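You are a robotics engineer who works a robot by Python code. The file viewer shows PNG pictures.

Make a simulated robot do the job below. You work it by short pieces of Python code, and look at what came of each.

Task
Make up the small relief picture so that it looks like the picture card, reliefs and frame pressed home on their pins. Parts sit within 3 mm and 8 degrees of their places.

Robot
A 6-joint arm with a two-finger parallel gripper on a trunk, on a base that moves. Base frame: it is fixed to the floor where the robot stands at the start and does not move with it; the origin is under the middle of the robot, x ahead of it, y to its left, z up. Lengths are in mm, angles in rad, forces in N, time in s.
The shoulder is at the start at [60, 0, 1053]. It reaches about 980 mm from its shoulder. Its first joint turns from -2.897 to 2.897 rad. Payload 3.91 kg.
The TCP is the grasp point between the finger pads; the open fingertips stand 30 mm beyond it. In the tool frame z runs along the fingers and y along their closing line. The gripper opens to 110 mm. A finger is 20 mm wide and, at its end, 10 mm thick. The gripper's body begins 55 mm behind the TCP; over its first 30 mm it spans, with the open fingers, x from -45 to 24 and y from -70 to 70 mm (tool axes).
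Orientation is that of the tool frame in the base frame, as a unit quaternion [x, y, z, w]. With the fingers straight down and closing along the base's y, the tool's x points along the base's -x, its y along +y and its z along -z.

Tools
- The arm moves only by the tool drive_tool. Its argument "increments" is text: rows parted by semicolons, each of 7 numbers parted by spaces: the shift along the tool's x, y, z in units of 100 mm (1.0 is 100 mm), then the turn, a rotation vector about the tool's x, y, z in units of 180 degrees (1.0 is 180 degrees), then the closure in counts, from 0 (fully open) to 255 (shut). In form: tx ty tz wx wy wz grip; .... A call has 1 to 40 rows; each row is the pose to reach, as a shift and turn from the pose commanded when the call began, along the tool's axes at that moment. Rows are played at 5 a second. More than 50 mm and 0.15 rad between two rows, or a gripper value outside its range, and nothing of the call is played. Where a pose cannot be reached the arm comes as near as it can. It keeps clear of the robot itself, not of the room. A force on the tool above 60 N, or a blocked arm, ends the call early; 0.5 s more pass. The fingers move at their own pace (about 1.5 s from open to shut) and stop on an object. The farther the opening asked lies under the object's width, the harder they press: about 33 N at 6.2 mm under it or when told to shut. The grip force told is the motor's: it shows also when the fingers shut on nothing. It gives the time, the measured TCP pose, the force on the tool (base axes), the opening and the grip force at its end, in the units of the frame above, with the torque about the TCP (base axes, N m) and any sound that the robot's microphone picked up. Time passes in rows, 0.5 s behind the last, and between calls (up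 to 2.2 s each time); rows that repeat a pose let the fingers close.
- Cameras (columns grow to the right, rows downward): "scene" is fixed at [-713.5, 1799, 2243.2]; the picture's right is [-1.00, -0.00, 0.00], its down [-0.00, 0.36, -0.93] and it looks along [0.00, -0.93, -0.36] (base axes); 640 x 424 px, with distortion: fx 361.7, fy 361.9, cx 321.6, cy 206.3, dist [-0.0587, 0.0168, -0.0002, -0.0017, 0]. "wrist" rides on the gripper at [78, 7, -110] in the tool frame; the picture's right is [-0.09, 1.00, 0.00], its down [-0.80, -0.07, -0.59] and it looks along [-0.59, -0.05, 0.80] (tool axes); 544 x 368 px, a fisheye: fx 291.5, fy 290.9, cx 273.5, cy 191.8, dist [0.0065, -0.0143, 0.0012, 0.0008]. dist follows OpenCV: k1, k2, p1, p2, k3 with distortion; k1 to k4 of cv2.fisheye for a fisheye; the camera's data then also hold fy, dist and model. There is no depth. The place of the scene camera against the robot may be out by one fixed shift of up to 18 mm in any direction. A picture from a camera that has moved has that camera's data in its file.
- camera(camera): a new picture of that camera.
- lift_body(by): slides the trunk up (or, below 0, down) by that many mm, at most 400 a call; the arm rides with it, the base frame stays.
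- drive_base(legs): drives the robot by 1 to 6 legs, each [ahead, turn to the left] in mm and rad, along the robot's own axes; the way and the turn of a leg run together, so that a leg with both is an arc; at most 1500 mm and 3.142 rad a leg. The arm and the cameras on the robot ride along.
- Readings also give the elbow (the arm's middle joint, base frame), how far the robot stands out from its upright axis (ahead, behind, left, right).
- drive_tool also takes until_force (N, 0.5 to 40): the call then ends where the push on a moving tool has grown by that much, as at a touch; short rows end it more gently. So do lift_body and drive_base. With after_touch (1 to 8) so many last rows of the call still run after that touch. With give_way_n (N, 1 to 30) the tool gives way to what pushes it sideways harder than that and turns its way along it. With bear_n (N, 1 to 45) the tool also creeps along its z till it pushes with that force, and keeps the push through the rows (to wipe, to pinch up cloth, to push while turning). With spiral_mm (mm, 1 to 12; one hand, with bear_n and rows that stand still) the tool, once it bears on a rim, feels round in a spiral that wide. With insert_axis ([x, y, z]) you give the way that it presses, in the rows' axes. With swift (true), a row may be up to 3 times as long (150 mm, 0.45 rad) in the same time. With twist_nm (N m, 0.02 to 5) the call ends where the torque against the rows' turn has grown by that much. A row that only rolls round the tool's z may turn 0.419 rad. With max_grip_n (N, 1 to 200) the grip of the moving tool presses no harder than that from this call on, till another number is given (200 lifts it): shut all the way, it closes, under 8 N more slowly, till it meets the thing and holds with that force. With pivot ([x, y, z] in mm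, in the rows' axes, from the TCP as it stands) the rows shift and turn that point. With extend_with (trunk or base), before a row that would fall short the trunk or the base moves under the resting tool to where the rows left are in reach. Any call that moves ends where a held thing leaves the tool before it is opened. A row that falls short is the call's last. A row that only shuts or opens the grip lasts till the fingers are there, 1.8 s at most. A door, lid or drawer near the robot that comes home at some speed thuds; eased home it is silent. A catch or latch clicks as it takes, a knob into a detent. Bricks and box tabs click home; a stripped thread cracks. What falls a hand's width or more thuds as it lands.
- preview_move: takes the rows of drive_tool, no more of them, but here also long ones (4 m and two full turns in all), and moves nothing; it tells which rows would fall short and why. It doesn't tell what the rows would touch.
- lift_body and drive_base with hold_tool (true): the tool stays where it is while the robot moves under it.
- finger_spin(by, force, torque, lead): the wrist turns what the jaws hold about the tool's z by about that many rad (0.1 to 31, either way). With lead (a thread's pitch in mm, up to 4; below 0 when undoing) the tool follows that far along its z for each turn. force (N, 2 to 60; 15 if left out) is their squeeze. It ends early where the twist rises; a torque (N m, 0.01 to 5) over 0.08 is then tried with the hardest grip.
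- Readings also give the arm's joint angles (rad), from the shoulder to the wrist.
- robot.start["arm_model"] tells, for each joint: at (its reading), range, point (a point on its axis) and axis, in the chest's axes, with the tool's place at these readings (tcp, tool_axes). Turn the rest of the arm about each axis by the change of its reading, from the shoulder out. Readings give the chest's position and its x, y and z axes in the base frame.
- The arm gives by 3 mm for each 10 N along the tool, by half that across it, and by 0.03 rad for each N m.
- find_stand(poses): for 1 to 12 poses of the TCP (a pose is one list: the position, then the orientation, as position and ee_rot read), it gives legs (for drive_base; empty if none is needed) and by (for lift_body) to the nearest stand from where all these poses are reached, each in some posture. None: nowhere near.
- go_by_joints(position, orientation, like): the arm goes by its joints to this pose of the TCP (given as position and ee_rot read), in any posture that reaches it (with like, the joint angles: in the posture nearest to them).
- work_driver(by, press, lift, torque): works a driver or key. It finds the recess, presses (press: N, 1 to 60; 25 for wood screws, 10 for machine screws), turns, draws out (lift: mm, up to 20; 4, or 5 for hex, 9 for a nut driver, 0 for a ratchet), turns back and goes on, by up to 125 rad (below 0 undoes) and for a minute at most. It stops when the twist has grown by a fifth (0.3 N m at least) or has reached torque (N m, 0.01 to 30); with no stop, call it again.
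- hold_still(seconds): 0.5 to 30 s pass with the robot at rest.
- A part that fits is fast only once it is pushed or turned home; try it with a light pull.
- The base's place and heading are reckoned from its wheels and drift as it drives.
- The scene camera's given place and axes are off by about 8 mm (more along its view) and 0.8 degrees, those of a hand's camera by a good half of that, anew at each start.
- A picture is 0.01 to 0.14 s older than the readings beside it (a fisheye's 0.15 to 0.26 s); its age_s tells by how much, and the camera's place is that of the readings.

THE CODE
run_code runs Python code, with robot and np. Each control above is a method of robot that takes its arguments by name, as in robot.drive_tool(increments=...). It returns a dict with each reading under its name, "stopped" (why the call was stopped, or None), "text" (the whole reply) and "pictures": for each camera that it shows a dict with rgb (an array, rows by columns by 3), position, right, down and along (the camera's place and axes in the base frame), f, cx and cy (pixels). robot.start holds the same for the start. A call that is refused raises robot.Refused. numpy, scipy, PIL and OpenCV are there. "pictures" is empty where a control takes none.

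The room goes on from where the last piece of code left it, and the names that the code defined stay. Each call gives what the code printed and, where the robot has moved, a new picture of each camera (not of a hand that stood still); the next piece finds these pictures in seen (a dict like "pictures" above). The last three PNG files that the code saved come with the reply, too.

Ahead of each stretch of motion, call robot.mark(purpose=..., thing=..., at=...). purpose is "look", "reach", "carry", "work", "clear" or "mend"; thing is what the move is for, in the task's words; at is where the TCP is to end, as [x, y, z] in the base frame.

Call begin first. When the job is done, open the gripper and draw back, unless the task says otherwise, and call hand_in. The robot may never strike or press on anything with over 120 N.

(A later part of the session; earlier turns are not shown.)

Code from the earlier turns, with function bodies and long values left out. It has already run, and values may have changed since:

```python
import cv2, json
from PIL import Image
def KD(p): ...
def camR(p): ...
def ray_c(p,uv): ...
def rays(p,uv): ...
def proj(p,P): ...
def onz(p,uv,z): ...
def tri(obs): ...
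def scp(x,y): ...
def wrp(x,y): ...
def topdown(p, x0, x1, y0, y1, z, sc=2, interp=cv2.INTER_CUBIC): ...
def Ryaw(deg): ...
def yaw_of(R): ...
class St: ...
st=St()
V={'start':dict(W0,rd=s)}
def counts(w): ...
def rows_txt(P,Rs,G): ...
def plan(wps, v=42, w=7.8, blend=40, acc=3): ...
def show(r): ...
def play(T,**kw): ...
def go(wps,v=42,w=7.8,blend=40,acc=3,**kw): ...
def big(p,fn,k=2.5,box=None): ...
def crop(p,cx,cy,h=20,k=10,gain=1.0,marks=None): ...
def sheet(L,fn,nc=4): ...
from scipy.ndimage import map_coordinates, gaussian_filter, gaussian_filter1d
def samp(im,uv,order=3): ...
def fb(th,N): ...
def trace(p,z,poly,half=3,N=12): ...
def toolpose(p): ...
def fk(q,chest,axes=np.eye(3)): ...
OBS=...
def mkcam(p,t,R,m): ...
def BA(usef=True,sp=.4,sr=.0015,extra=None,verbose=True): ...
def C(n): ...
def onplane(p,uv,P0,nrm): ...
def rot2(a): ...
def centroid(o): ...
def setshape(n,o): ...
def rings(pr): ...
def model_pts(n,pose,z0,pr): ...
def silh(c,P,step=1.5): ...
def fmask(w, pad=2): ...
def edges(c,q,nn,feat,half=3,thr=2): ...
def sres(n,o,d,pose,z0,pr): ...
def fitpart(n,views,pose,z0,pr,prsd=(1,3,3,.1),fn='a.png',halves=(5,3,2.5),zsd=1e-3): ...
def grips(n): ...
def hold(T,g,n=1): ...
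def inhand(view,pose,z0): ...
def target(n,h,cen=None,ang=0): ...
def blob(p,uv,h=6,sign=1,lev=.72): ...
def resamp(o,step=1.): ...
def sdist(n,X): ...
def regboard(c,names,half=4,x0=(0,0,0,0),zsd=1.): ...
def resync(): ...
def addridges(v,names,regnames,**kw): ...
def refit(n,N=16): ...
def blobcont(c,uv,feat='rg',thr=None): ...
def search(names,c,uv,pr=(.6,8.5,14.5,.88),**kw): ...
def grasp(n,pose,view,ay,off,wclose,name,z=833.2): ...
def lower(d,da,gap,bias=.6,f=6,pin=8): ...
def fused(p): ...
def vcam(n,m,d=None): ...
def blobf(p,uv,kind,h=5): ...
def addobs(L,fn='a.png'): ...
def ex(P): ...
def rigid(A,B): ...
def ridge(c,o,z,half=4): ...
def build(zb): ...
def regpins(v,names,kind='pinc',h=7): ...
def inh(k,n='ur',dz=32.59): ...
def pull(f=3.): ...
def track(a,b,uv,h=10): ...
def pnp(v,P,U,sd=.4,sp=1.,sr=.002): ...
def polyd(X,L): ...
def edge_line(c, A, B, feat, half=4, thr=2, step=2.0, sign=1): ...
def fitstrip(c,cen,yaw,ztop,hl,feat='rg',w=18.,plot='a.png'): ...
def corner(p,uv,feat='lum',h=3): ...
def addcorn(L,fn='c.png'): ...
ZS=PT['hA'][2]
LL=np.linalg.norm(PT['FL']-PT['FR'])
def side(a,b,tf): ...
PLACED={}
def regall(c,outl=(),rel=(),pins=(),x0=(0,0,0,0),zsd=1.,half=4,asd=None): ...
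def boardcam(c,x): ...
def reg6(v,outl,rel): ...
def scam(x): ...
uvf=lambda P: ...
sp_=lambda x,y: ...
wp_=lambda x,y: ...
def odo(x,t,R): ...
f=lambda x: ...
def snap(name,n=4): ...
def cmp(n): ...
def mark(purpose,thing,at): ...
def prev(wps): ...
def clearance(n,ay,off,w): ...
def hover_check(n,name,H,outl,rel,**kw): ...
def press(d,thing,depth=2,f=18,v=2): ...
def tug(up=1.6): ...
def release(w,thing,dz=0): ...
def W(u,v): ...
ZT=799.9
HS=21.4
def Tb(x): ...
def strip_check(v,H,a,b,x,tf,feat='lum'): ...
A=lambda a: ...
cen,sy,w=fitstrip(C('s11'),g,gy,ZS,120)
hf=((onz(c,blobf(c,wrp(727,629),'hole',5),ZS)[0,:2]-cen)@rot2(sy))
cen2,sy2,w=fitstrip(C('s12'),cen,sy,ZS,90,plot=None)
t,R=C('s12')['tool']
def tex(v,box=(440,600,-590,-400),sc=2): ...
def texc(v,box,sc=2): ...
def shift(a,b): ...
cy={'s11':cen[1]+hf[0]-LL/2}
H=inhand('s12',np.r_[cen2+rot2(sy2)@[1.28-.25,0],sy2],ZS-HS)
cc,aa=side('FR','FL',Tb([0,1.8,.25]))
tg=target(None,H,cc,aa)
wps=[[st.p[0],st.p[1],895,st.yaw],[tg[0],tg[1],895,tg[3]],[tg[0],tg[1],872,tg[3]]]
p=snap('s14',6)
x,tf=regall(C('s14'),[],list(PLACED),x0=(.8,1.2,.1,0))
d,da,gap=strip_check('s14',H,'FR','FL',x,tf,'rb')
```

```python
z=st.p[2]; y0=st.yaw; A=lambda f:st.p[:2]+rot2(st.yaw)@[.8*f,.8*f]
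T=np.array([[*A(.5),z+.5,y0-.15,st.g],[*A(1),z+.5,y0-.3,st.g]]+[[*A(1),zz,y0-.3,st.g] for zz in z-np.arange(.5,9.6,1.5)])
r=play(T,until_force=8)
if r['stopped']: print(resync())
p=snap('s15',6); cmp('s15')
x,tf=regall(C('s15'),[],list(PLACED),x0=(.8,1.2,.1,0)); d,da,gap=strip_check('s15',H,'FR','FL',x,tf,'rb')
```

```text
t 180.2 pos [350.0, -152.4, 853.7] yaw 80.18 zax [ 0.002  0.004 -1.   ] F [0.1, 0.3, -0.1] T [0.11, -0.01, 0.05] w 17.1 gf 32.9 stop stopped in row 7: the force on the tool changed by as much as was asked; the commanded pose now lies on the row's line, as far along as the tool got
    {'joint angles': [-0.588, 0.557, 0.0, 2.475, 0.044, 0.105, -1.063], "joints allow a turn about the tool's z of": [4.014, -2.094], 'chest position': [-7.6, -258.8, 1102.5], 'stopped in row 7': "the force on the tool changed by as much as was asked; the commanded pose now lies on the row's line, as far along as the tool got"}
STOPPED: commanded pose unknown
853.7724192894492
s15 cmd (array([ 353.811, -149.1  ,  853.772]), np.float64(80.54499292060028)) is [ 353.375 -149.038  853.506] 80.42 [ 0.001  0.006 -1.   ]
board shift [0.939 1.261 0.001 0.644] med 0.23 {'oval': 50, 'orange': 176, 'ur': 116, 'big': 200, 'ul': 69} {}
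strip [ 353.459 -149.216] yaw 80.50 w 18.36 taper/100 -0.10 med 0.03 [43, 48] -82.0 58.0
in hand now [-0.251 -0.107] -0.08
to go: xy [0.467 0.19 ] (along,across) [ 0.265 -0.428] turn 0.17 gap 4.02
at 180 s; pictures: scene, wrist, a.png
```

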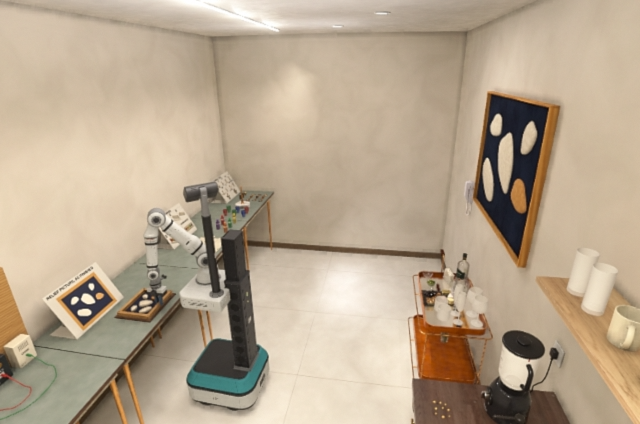

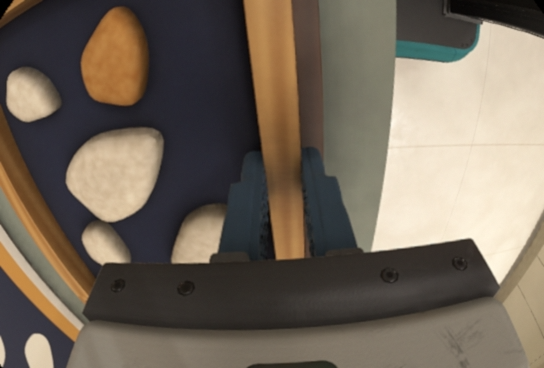

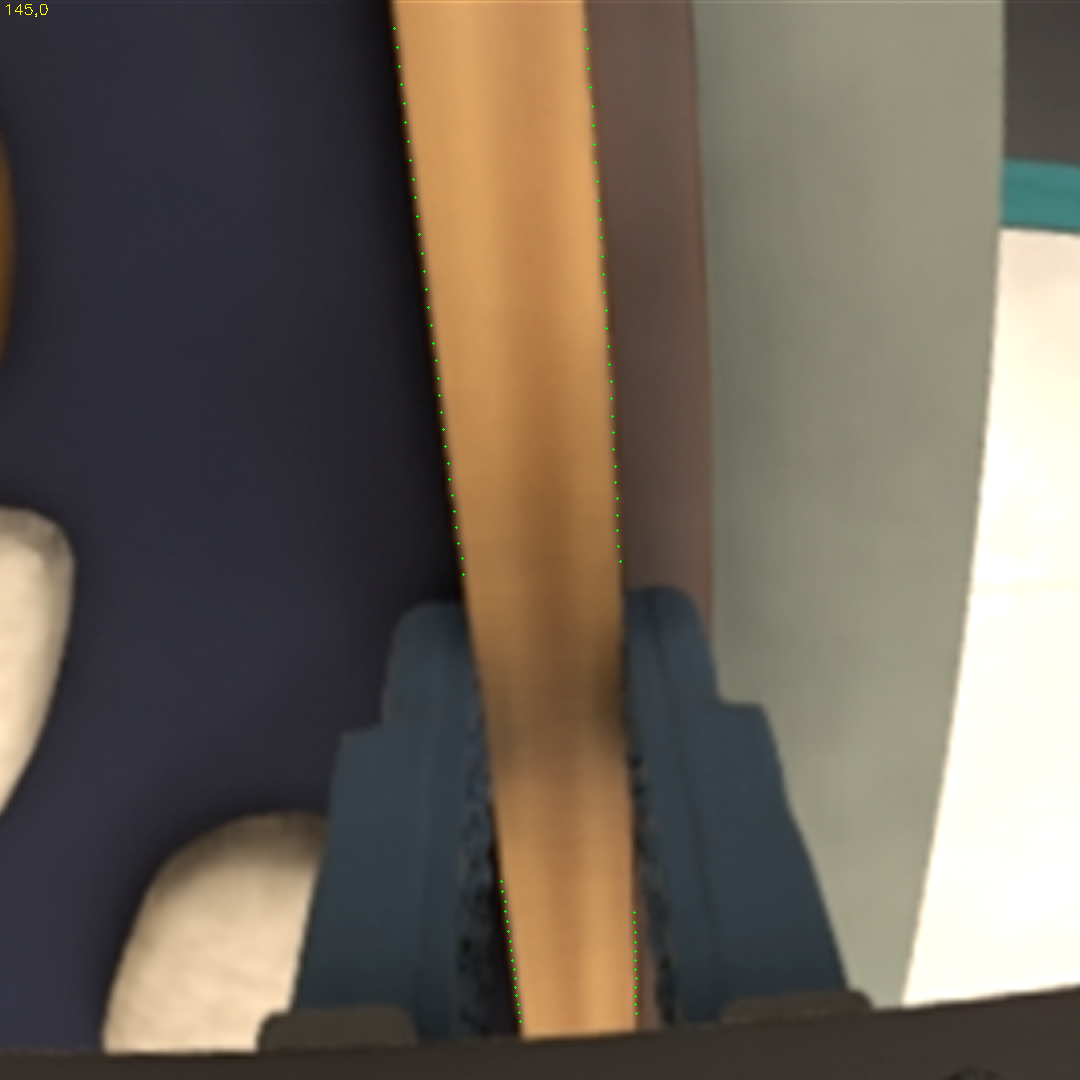

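```python
mark('work','second long frame strip',[354,-149,849])
z=st.p[2]; y=st.yaw+.14; P=st.p[:2]+rot2(st.yaw)@[0,-.35]
T=np.array([[*P,z,y,st.g]]+[[*P,zz,y,st.g] for zz in z-np.arange(1,13.1,1.5)])
r=play(T,until_force=18)
if r['stopped']: print(resync())
p=snap('s16',6); cmp('s16')
x,tf=regall(C('s16'),[],list(PLACED),x0=(.8,1.2,.1,0)); d,da,gap=strip_check('s16',H,'FR','FL',x,tf,'rb')
```

```text
t 182.4 pos [351.0, -152.3, 848.8] yaw 80.18 zax [ 0.005  0.004 -1.   ] F [-0.3, -0.3, 1.9] T [0.02, 0.0, -0.01] w 17.1 gf 32.7 stop stopped in row 9: the force on the tool changed by as much as was asked; the commanded pose now lies on the row's line, as far along as the tool got
    {'joint angles': [-0.592, 0.567, 0.0, 2.475, 0.024, 0.096, -1.04], "joints allow a turn about the tool's z of": [4.014, -2.094], 'chest position': [-7.6, -258.7, 1102.4], 'heard': 'snap', 'stopped in row 9': "the force on the tool changed by as much as was asked; the commanded pose now lies on the row's line, as far along as the tool got"}
STOPPED: commanded pose unknown
849.9312393578695
s16 cmd (array([ 354.156, -149.157,  849.931]), np.float64(80.68499292060028)) is [ 353.572 -148.273  849.665] 80.37 [ 0.003  0.004 -1.   ]
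board shift [ 1.064  2.141 -0.102 -0.125] med 0.23 {'oval': 48, 'orange': 178, 'ur': 117, 'big': 201, 'ul': 66} {}
strip [ 353.711 -148.489] yaw 80.46 w 18.34 taper/100 0.20 med 0.04 [42, 47] -82.0 58.0
in hand now [-0.251 -0.142] -0.08
to go: xy [0.335 0.572] (along,across) [ 0.62  -0.234] turn 0.11 gap 0.95
at 182 s; pictures: scene, wrist, a.png
```

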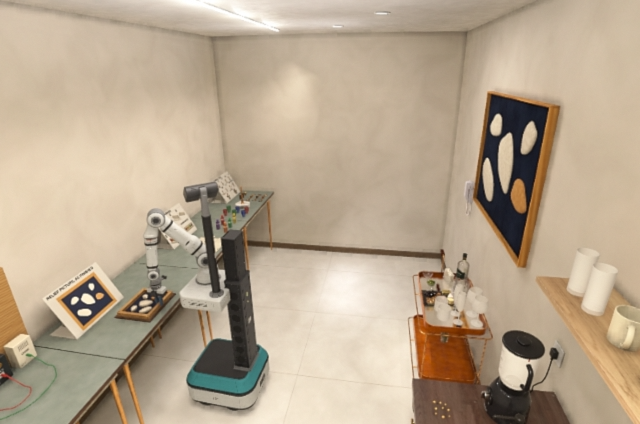

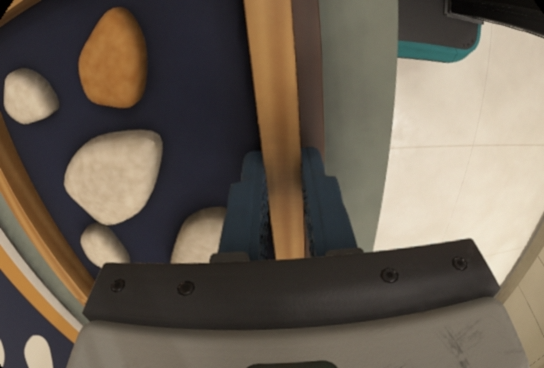

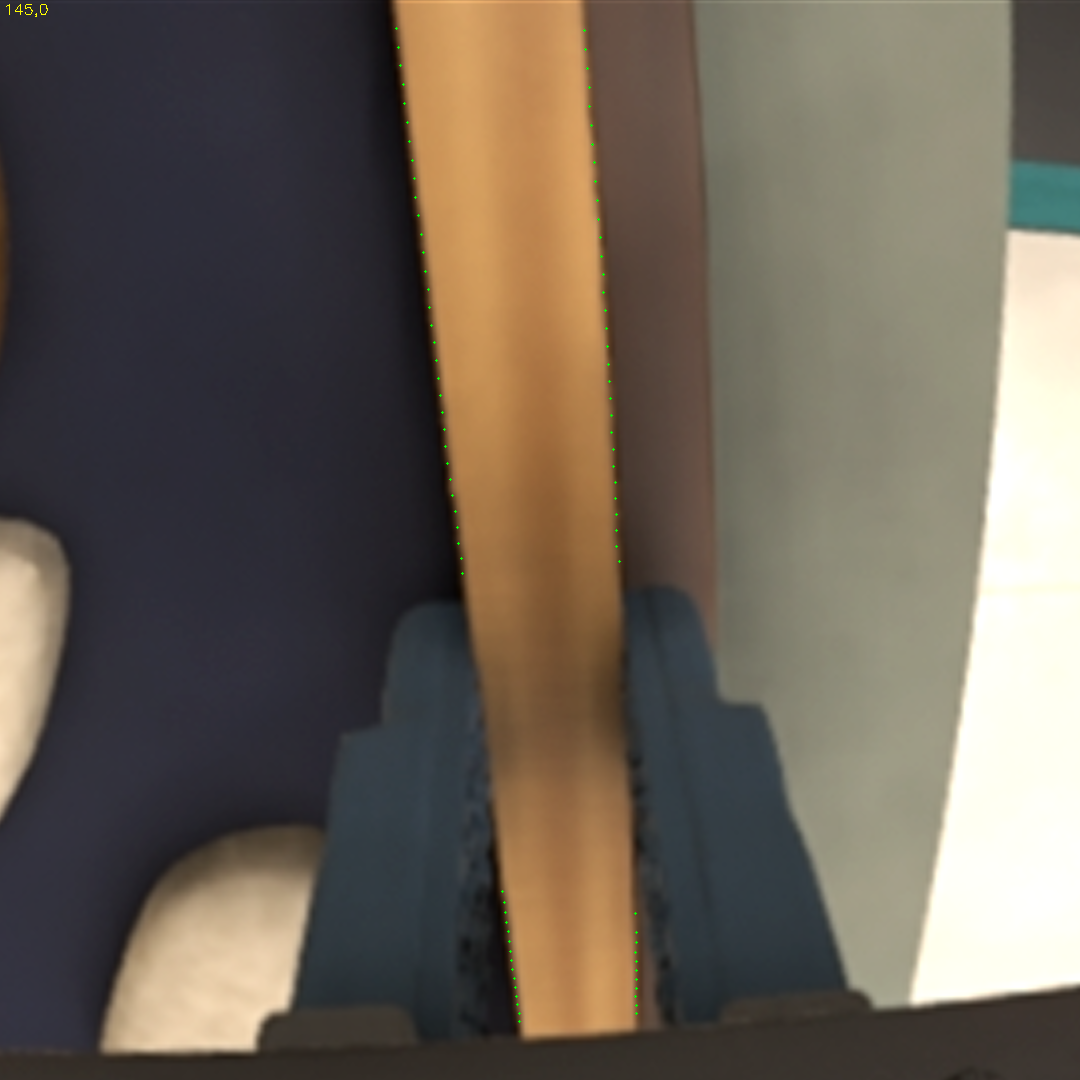

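```python
r=tug(2.1); p=snap('s17',4); cmp('s17')
x,tf=regall(C('s17'),[],list(PLACED),x0=(.8,1.5,0,0)); d,da,gap2=strip_check('s17',H,'FR','FL',x,tf,'rb')
if not r.get('heard') and gap2<gap+.7:
    release(45,'second long frame strip',dz=-1.2)
    mark('clear','finished relief picture',[452,-238,1010])
    r=go([[st.p[0],st.p[1],905,st.yaw],[452,-238,1010,81,0]],blend=35)
    p=snap('end',12); cmp('end'); big(p,'b.png')
    Image.fromarray(topdown(C('end'),290,620,-350,20,828,3.2)).save('top.png')
```

```text
t 183.3 pos [351.0, -152.3, 849.0] yaw 80.18 zax [ 0.002  0.004 -1.   ] F [-0.6, -0.7, -5.1] T [0.06, 0.04, 0.02] w 17.1 gf 33.2 stop None
    {'mean force': [-0.31, -0.55, -5.88], 'joint angles': [-0.59, 0.565, 0.0, 2.475, 0.028, 0.096, -1.044], "joints allow a turn about the tool's z of": [4.014, -2.094], 'chest position': [-7.2, -259.7, 1101.5]}
mean force [-0.31, -0.55, -5.88] heard None
s17 cmd (array([ 354.156, -149.157,  852.031]), np.float64(80.68499292060028)) is [ 353.92  -148.725  849.679] 80.34 [ 0.002  0.004 -1.   ]
board shift [ 1.363  1.645 -0.133 -0.221] med 0.22 {'oval': 48, 'orange': 178, 'ur': 117, 'big': 202, 'ul': 66} {}
strip [ 354.046 -148.936] yaw 80.42 w 18.36 taper/100 0.26 med 0.05 [43, 47] -82.0 58.0
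in hand now [-0.251 -0.14 ] -0.08
to go: xy [0.322 0.572] (along,across) [ 0.618 -0.222] turn 0.12 gap 1.06
t 184.2 pos [351.1, -152.0, 848.8] yaw 80.02 zax [ 0.003 -0.003 -1.   ] F [-0.1, -0.1, 0.4] T [-0.04, 0.05, 0.0] w 45.1 gf 0.1 stop None
    {'joint angles': [-0.597, 0.567, 0.0, 2.471, -0.052, 0.101, -0.96], "joints allow a turn about the tool's z of": [4.014, -2.094], 'chest position': [-7.5, -259.7, 1101.6]}
t 186.5 pos [446.6, -242.9, 1009.6] yaw 80.51 zax [-0.002 -0.004 -1.   ] F [0.2, 0.9, 0.3] T [0.01, 0.01, -0.02] w 108.0 gf 0.0 stop None
    {'joint angles': [-0.288, 0.255, 0.0, 2.213, -0.003, 0.675, -1.323], "joints allow a turn about the tool's z of": [4.363, -1.571], 'chest position': [-7.5, -259.9, 1101.5]}
end cmd (array([ 452., -238., 1010.]), np.float64(81.0)) is [ 451.071 -238.963 1009.246] 80.77 [-0.001 -0.002 -1.   ]
at 186 s; pictures: scene, wrist, a.png, b.png, top.png
```

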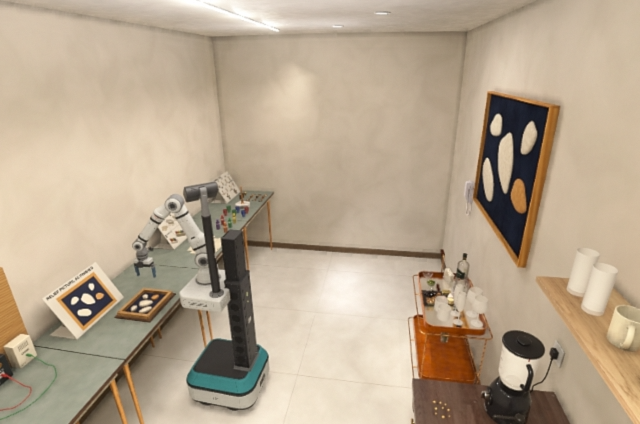

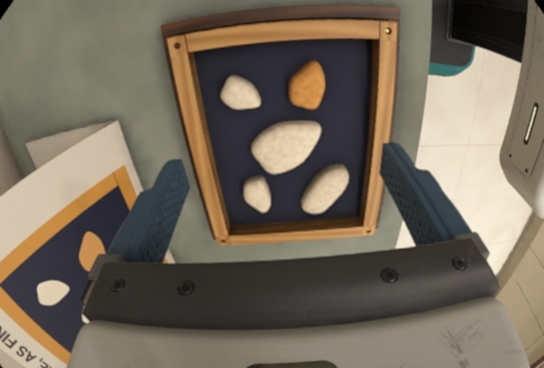

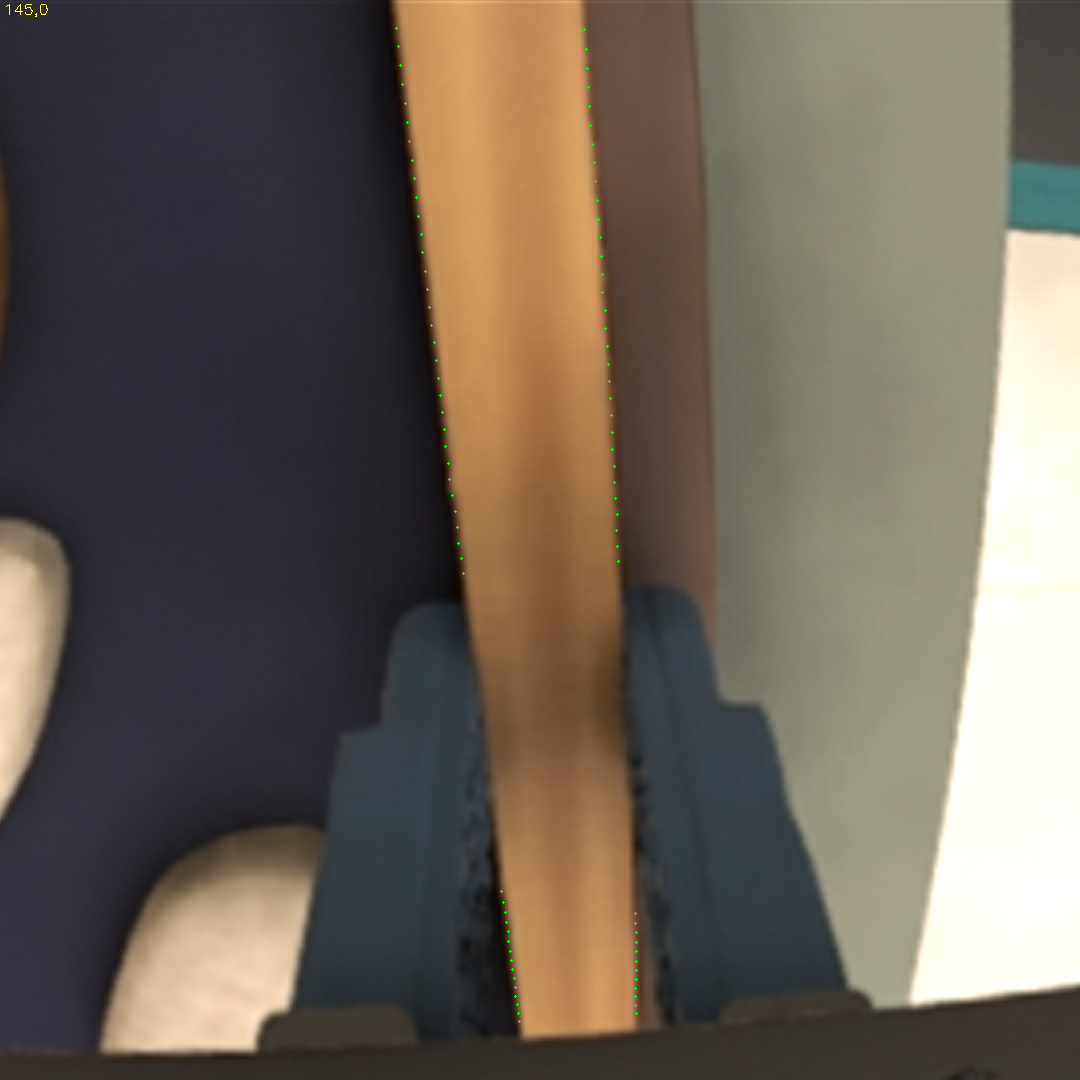

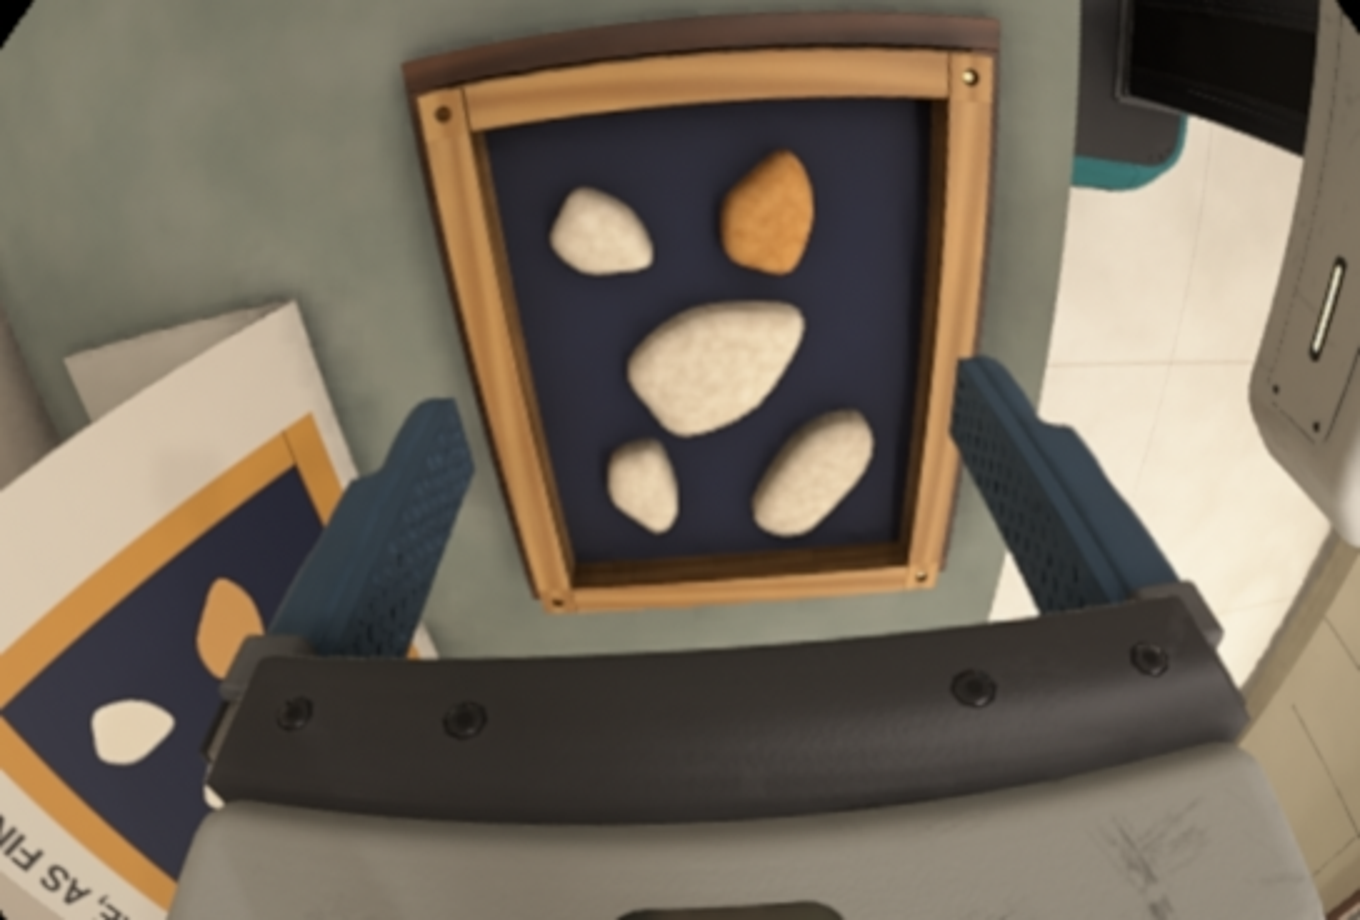

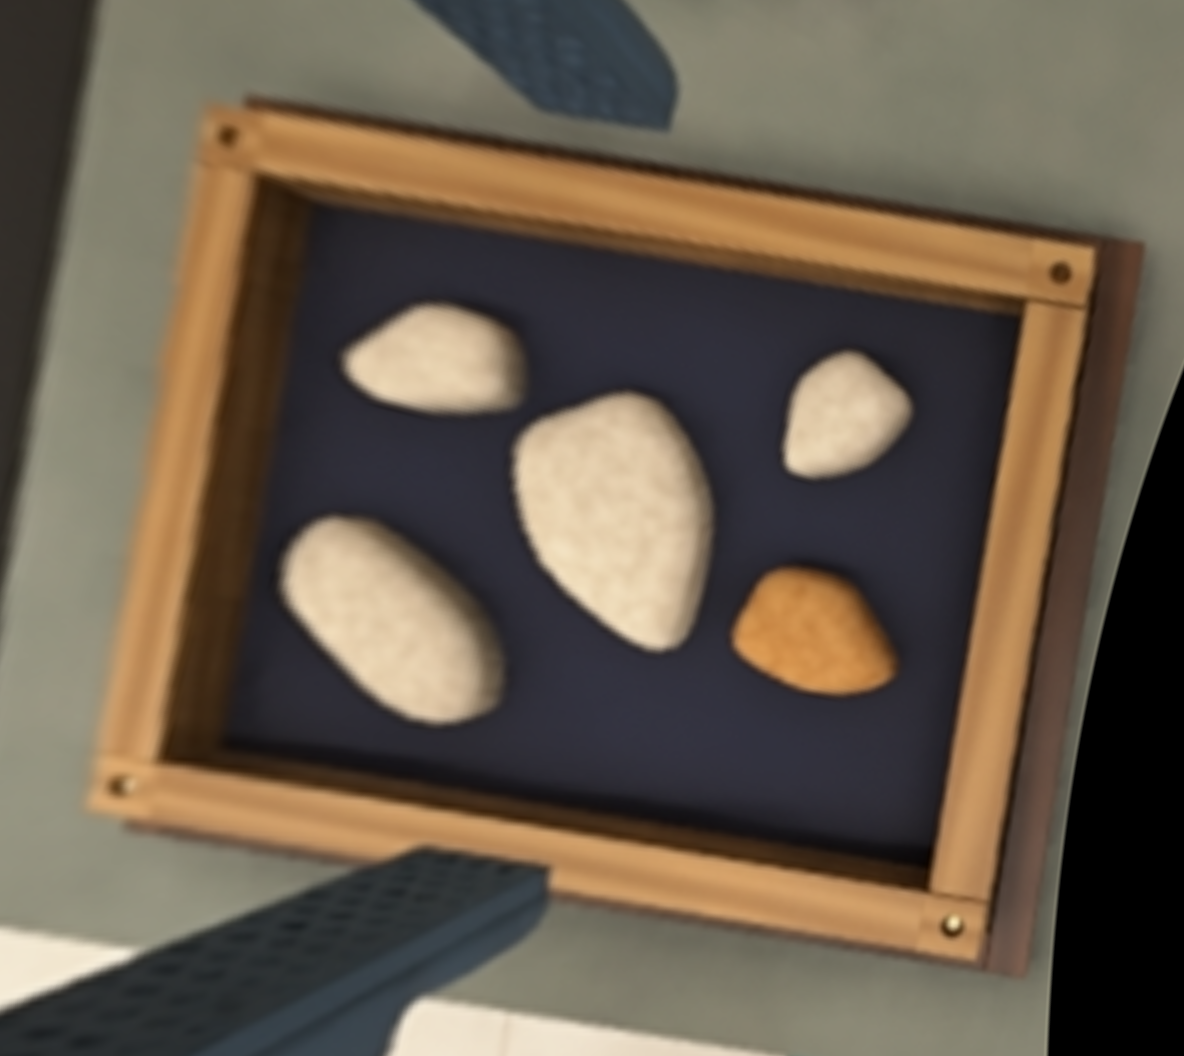

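```python
from PIL import Image
r1=robot.camera(camera='wrist'); r2=robot.camera(camera='scene')
w=r1['pictures']['wrist']['rgb']; s=r2['pictures']['scene']['rgb']
Image.fromarray(w).resize((w.shape[1]*2,w.shape[0]*2),Image.LANCZOS).save('final_w.png')
Image.fromarray(s).resize((s.shape[1]*2,s.shape[0]*2),Image.LANCZOS).save('final_s.png')
print(r1['text'][:600])
```

```text
taken
at 186 s; pictures: final_w.png, final_s.png
```

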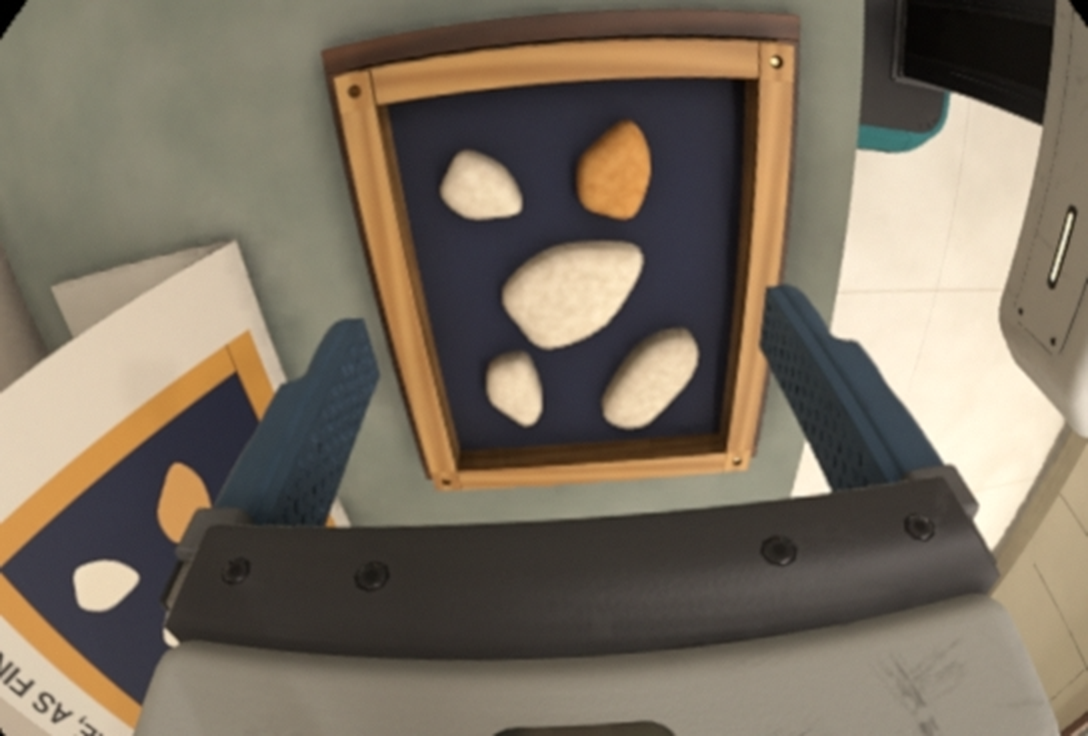

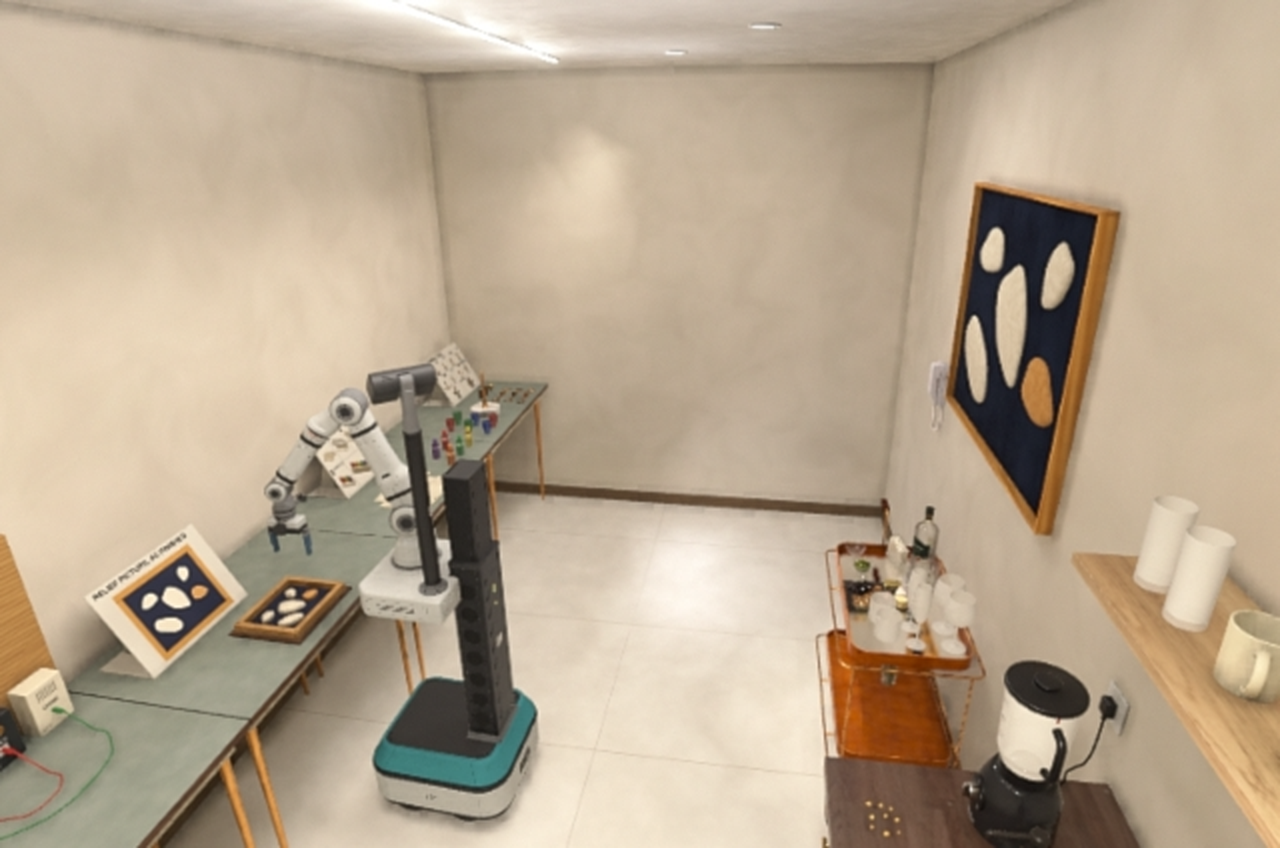

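Request:
hand_in()

```text
Handed in.
```

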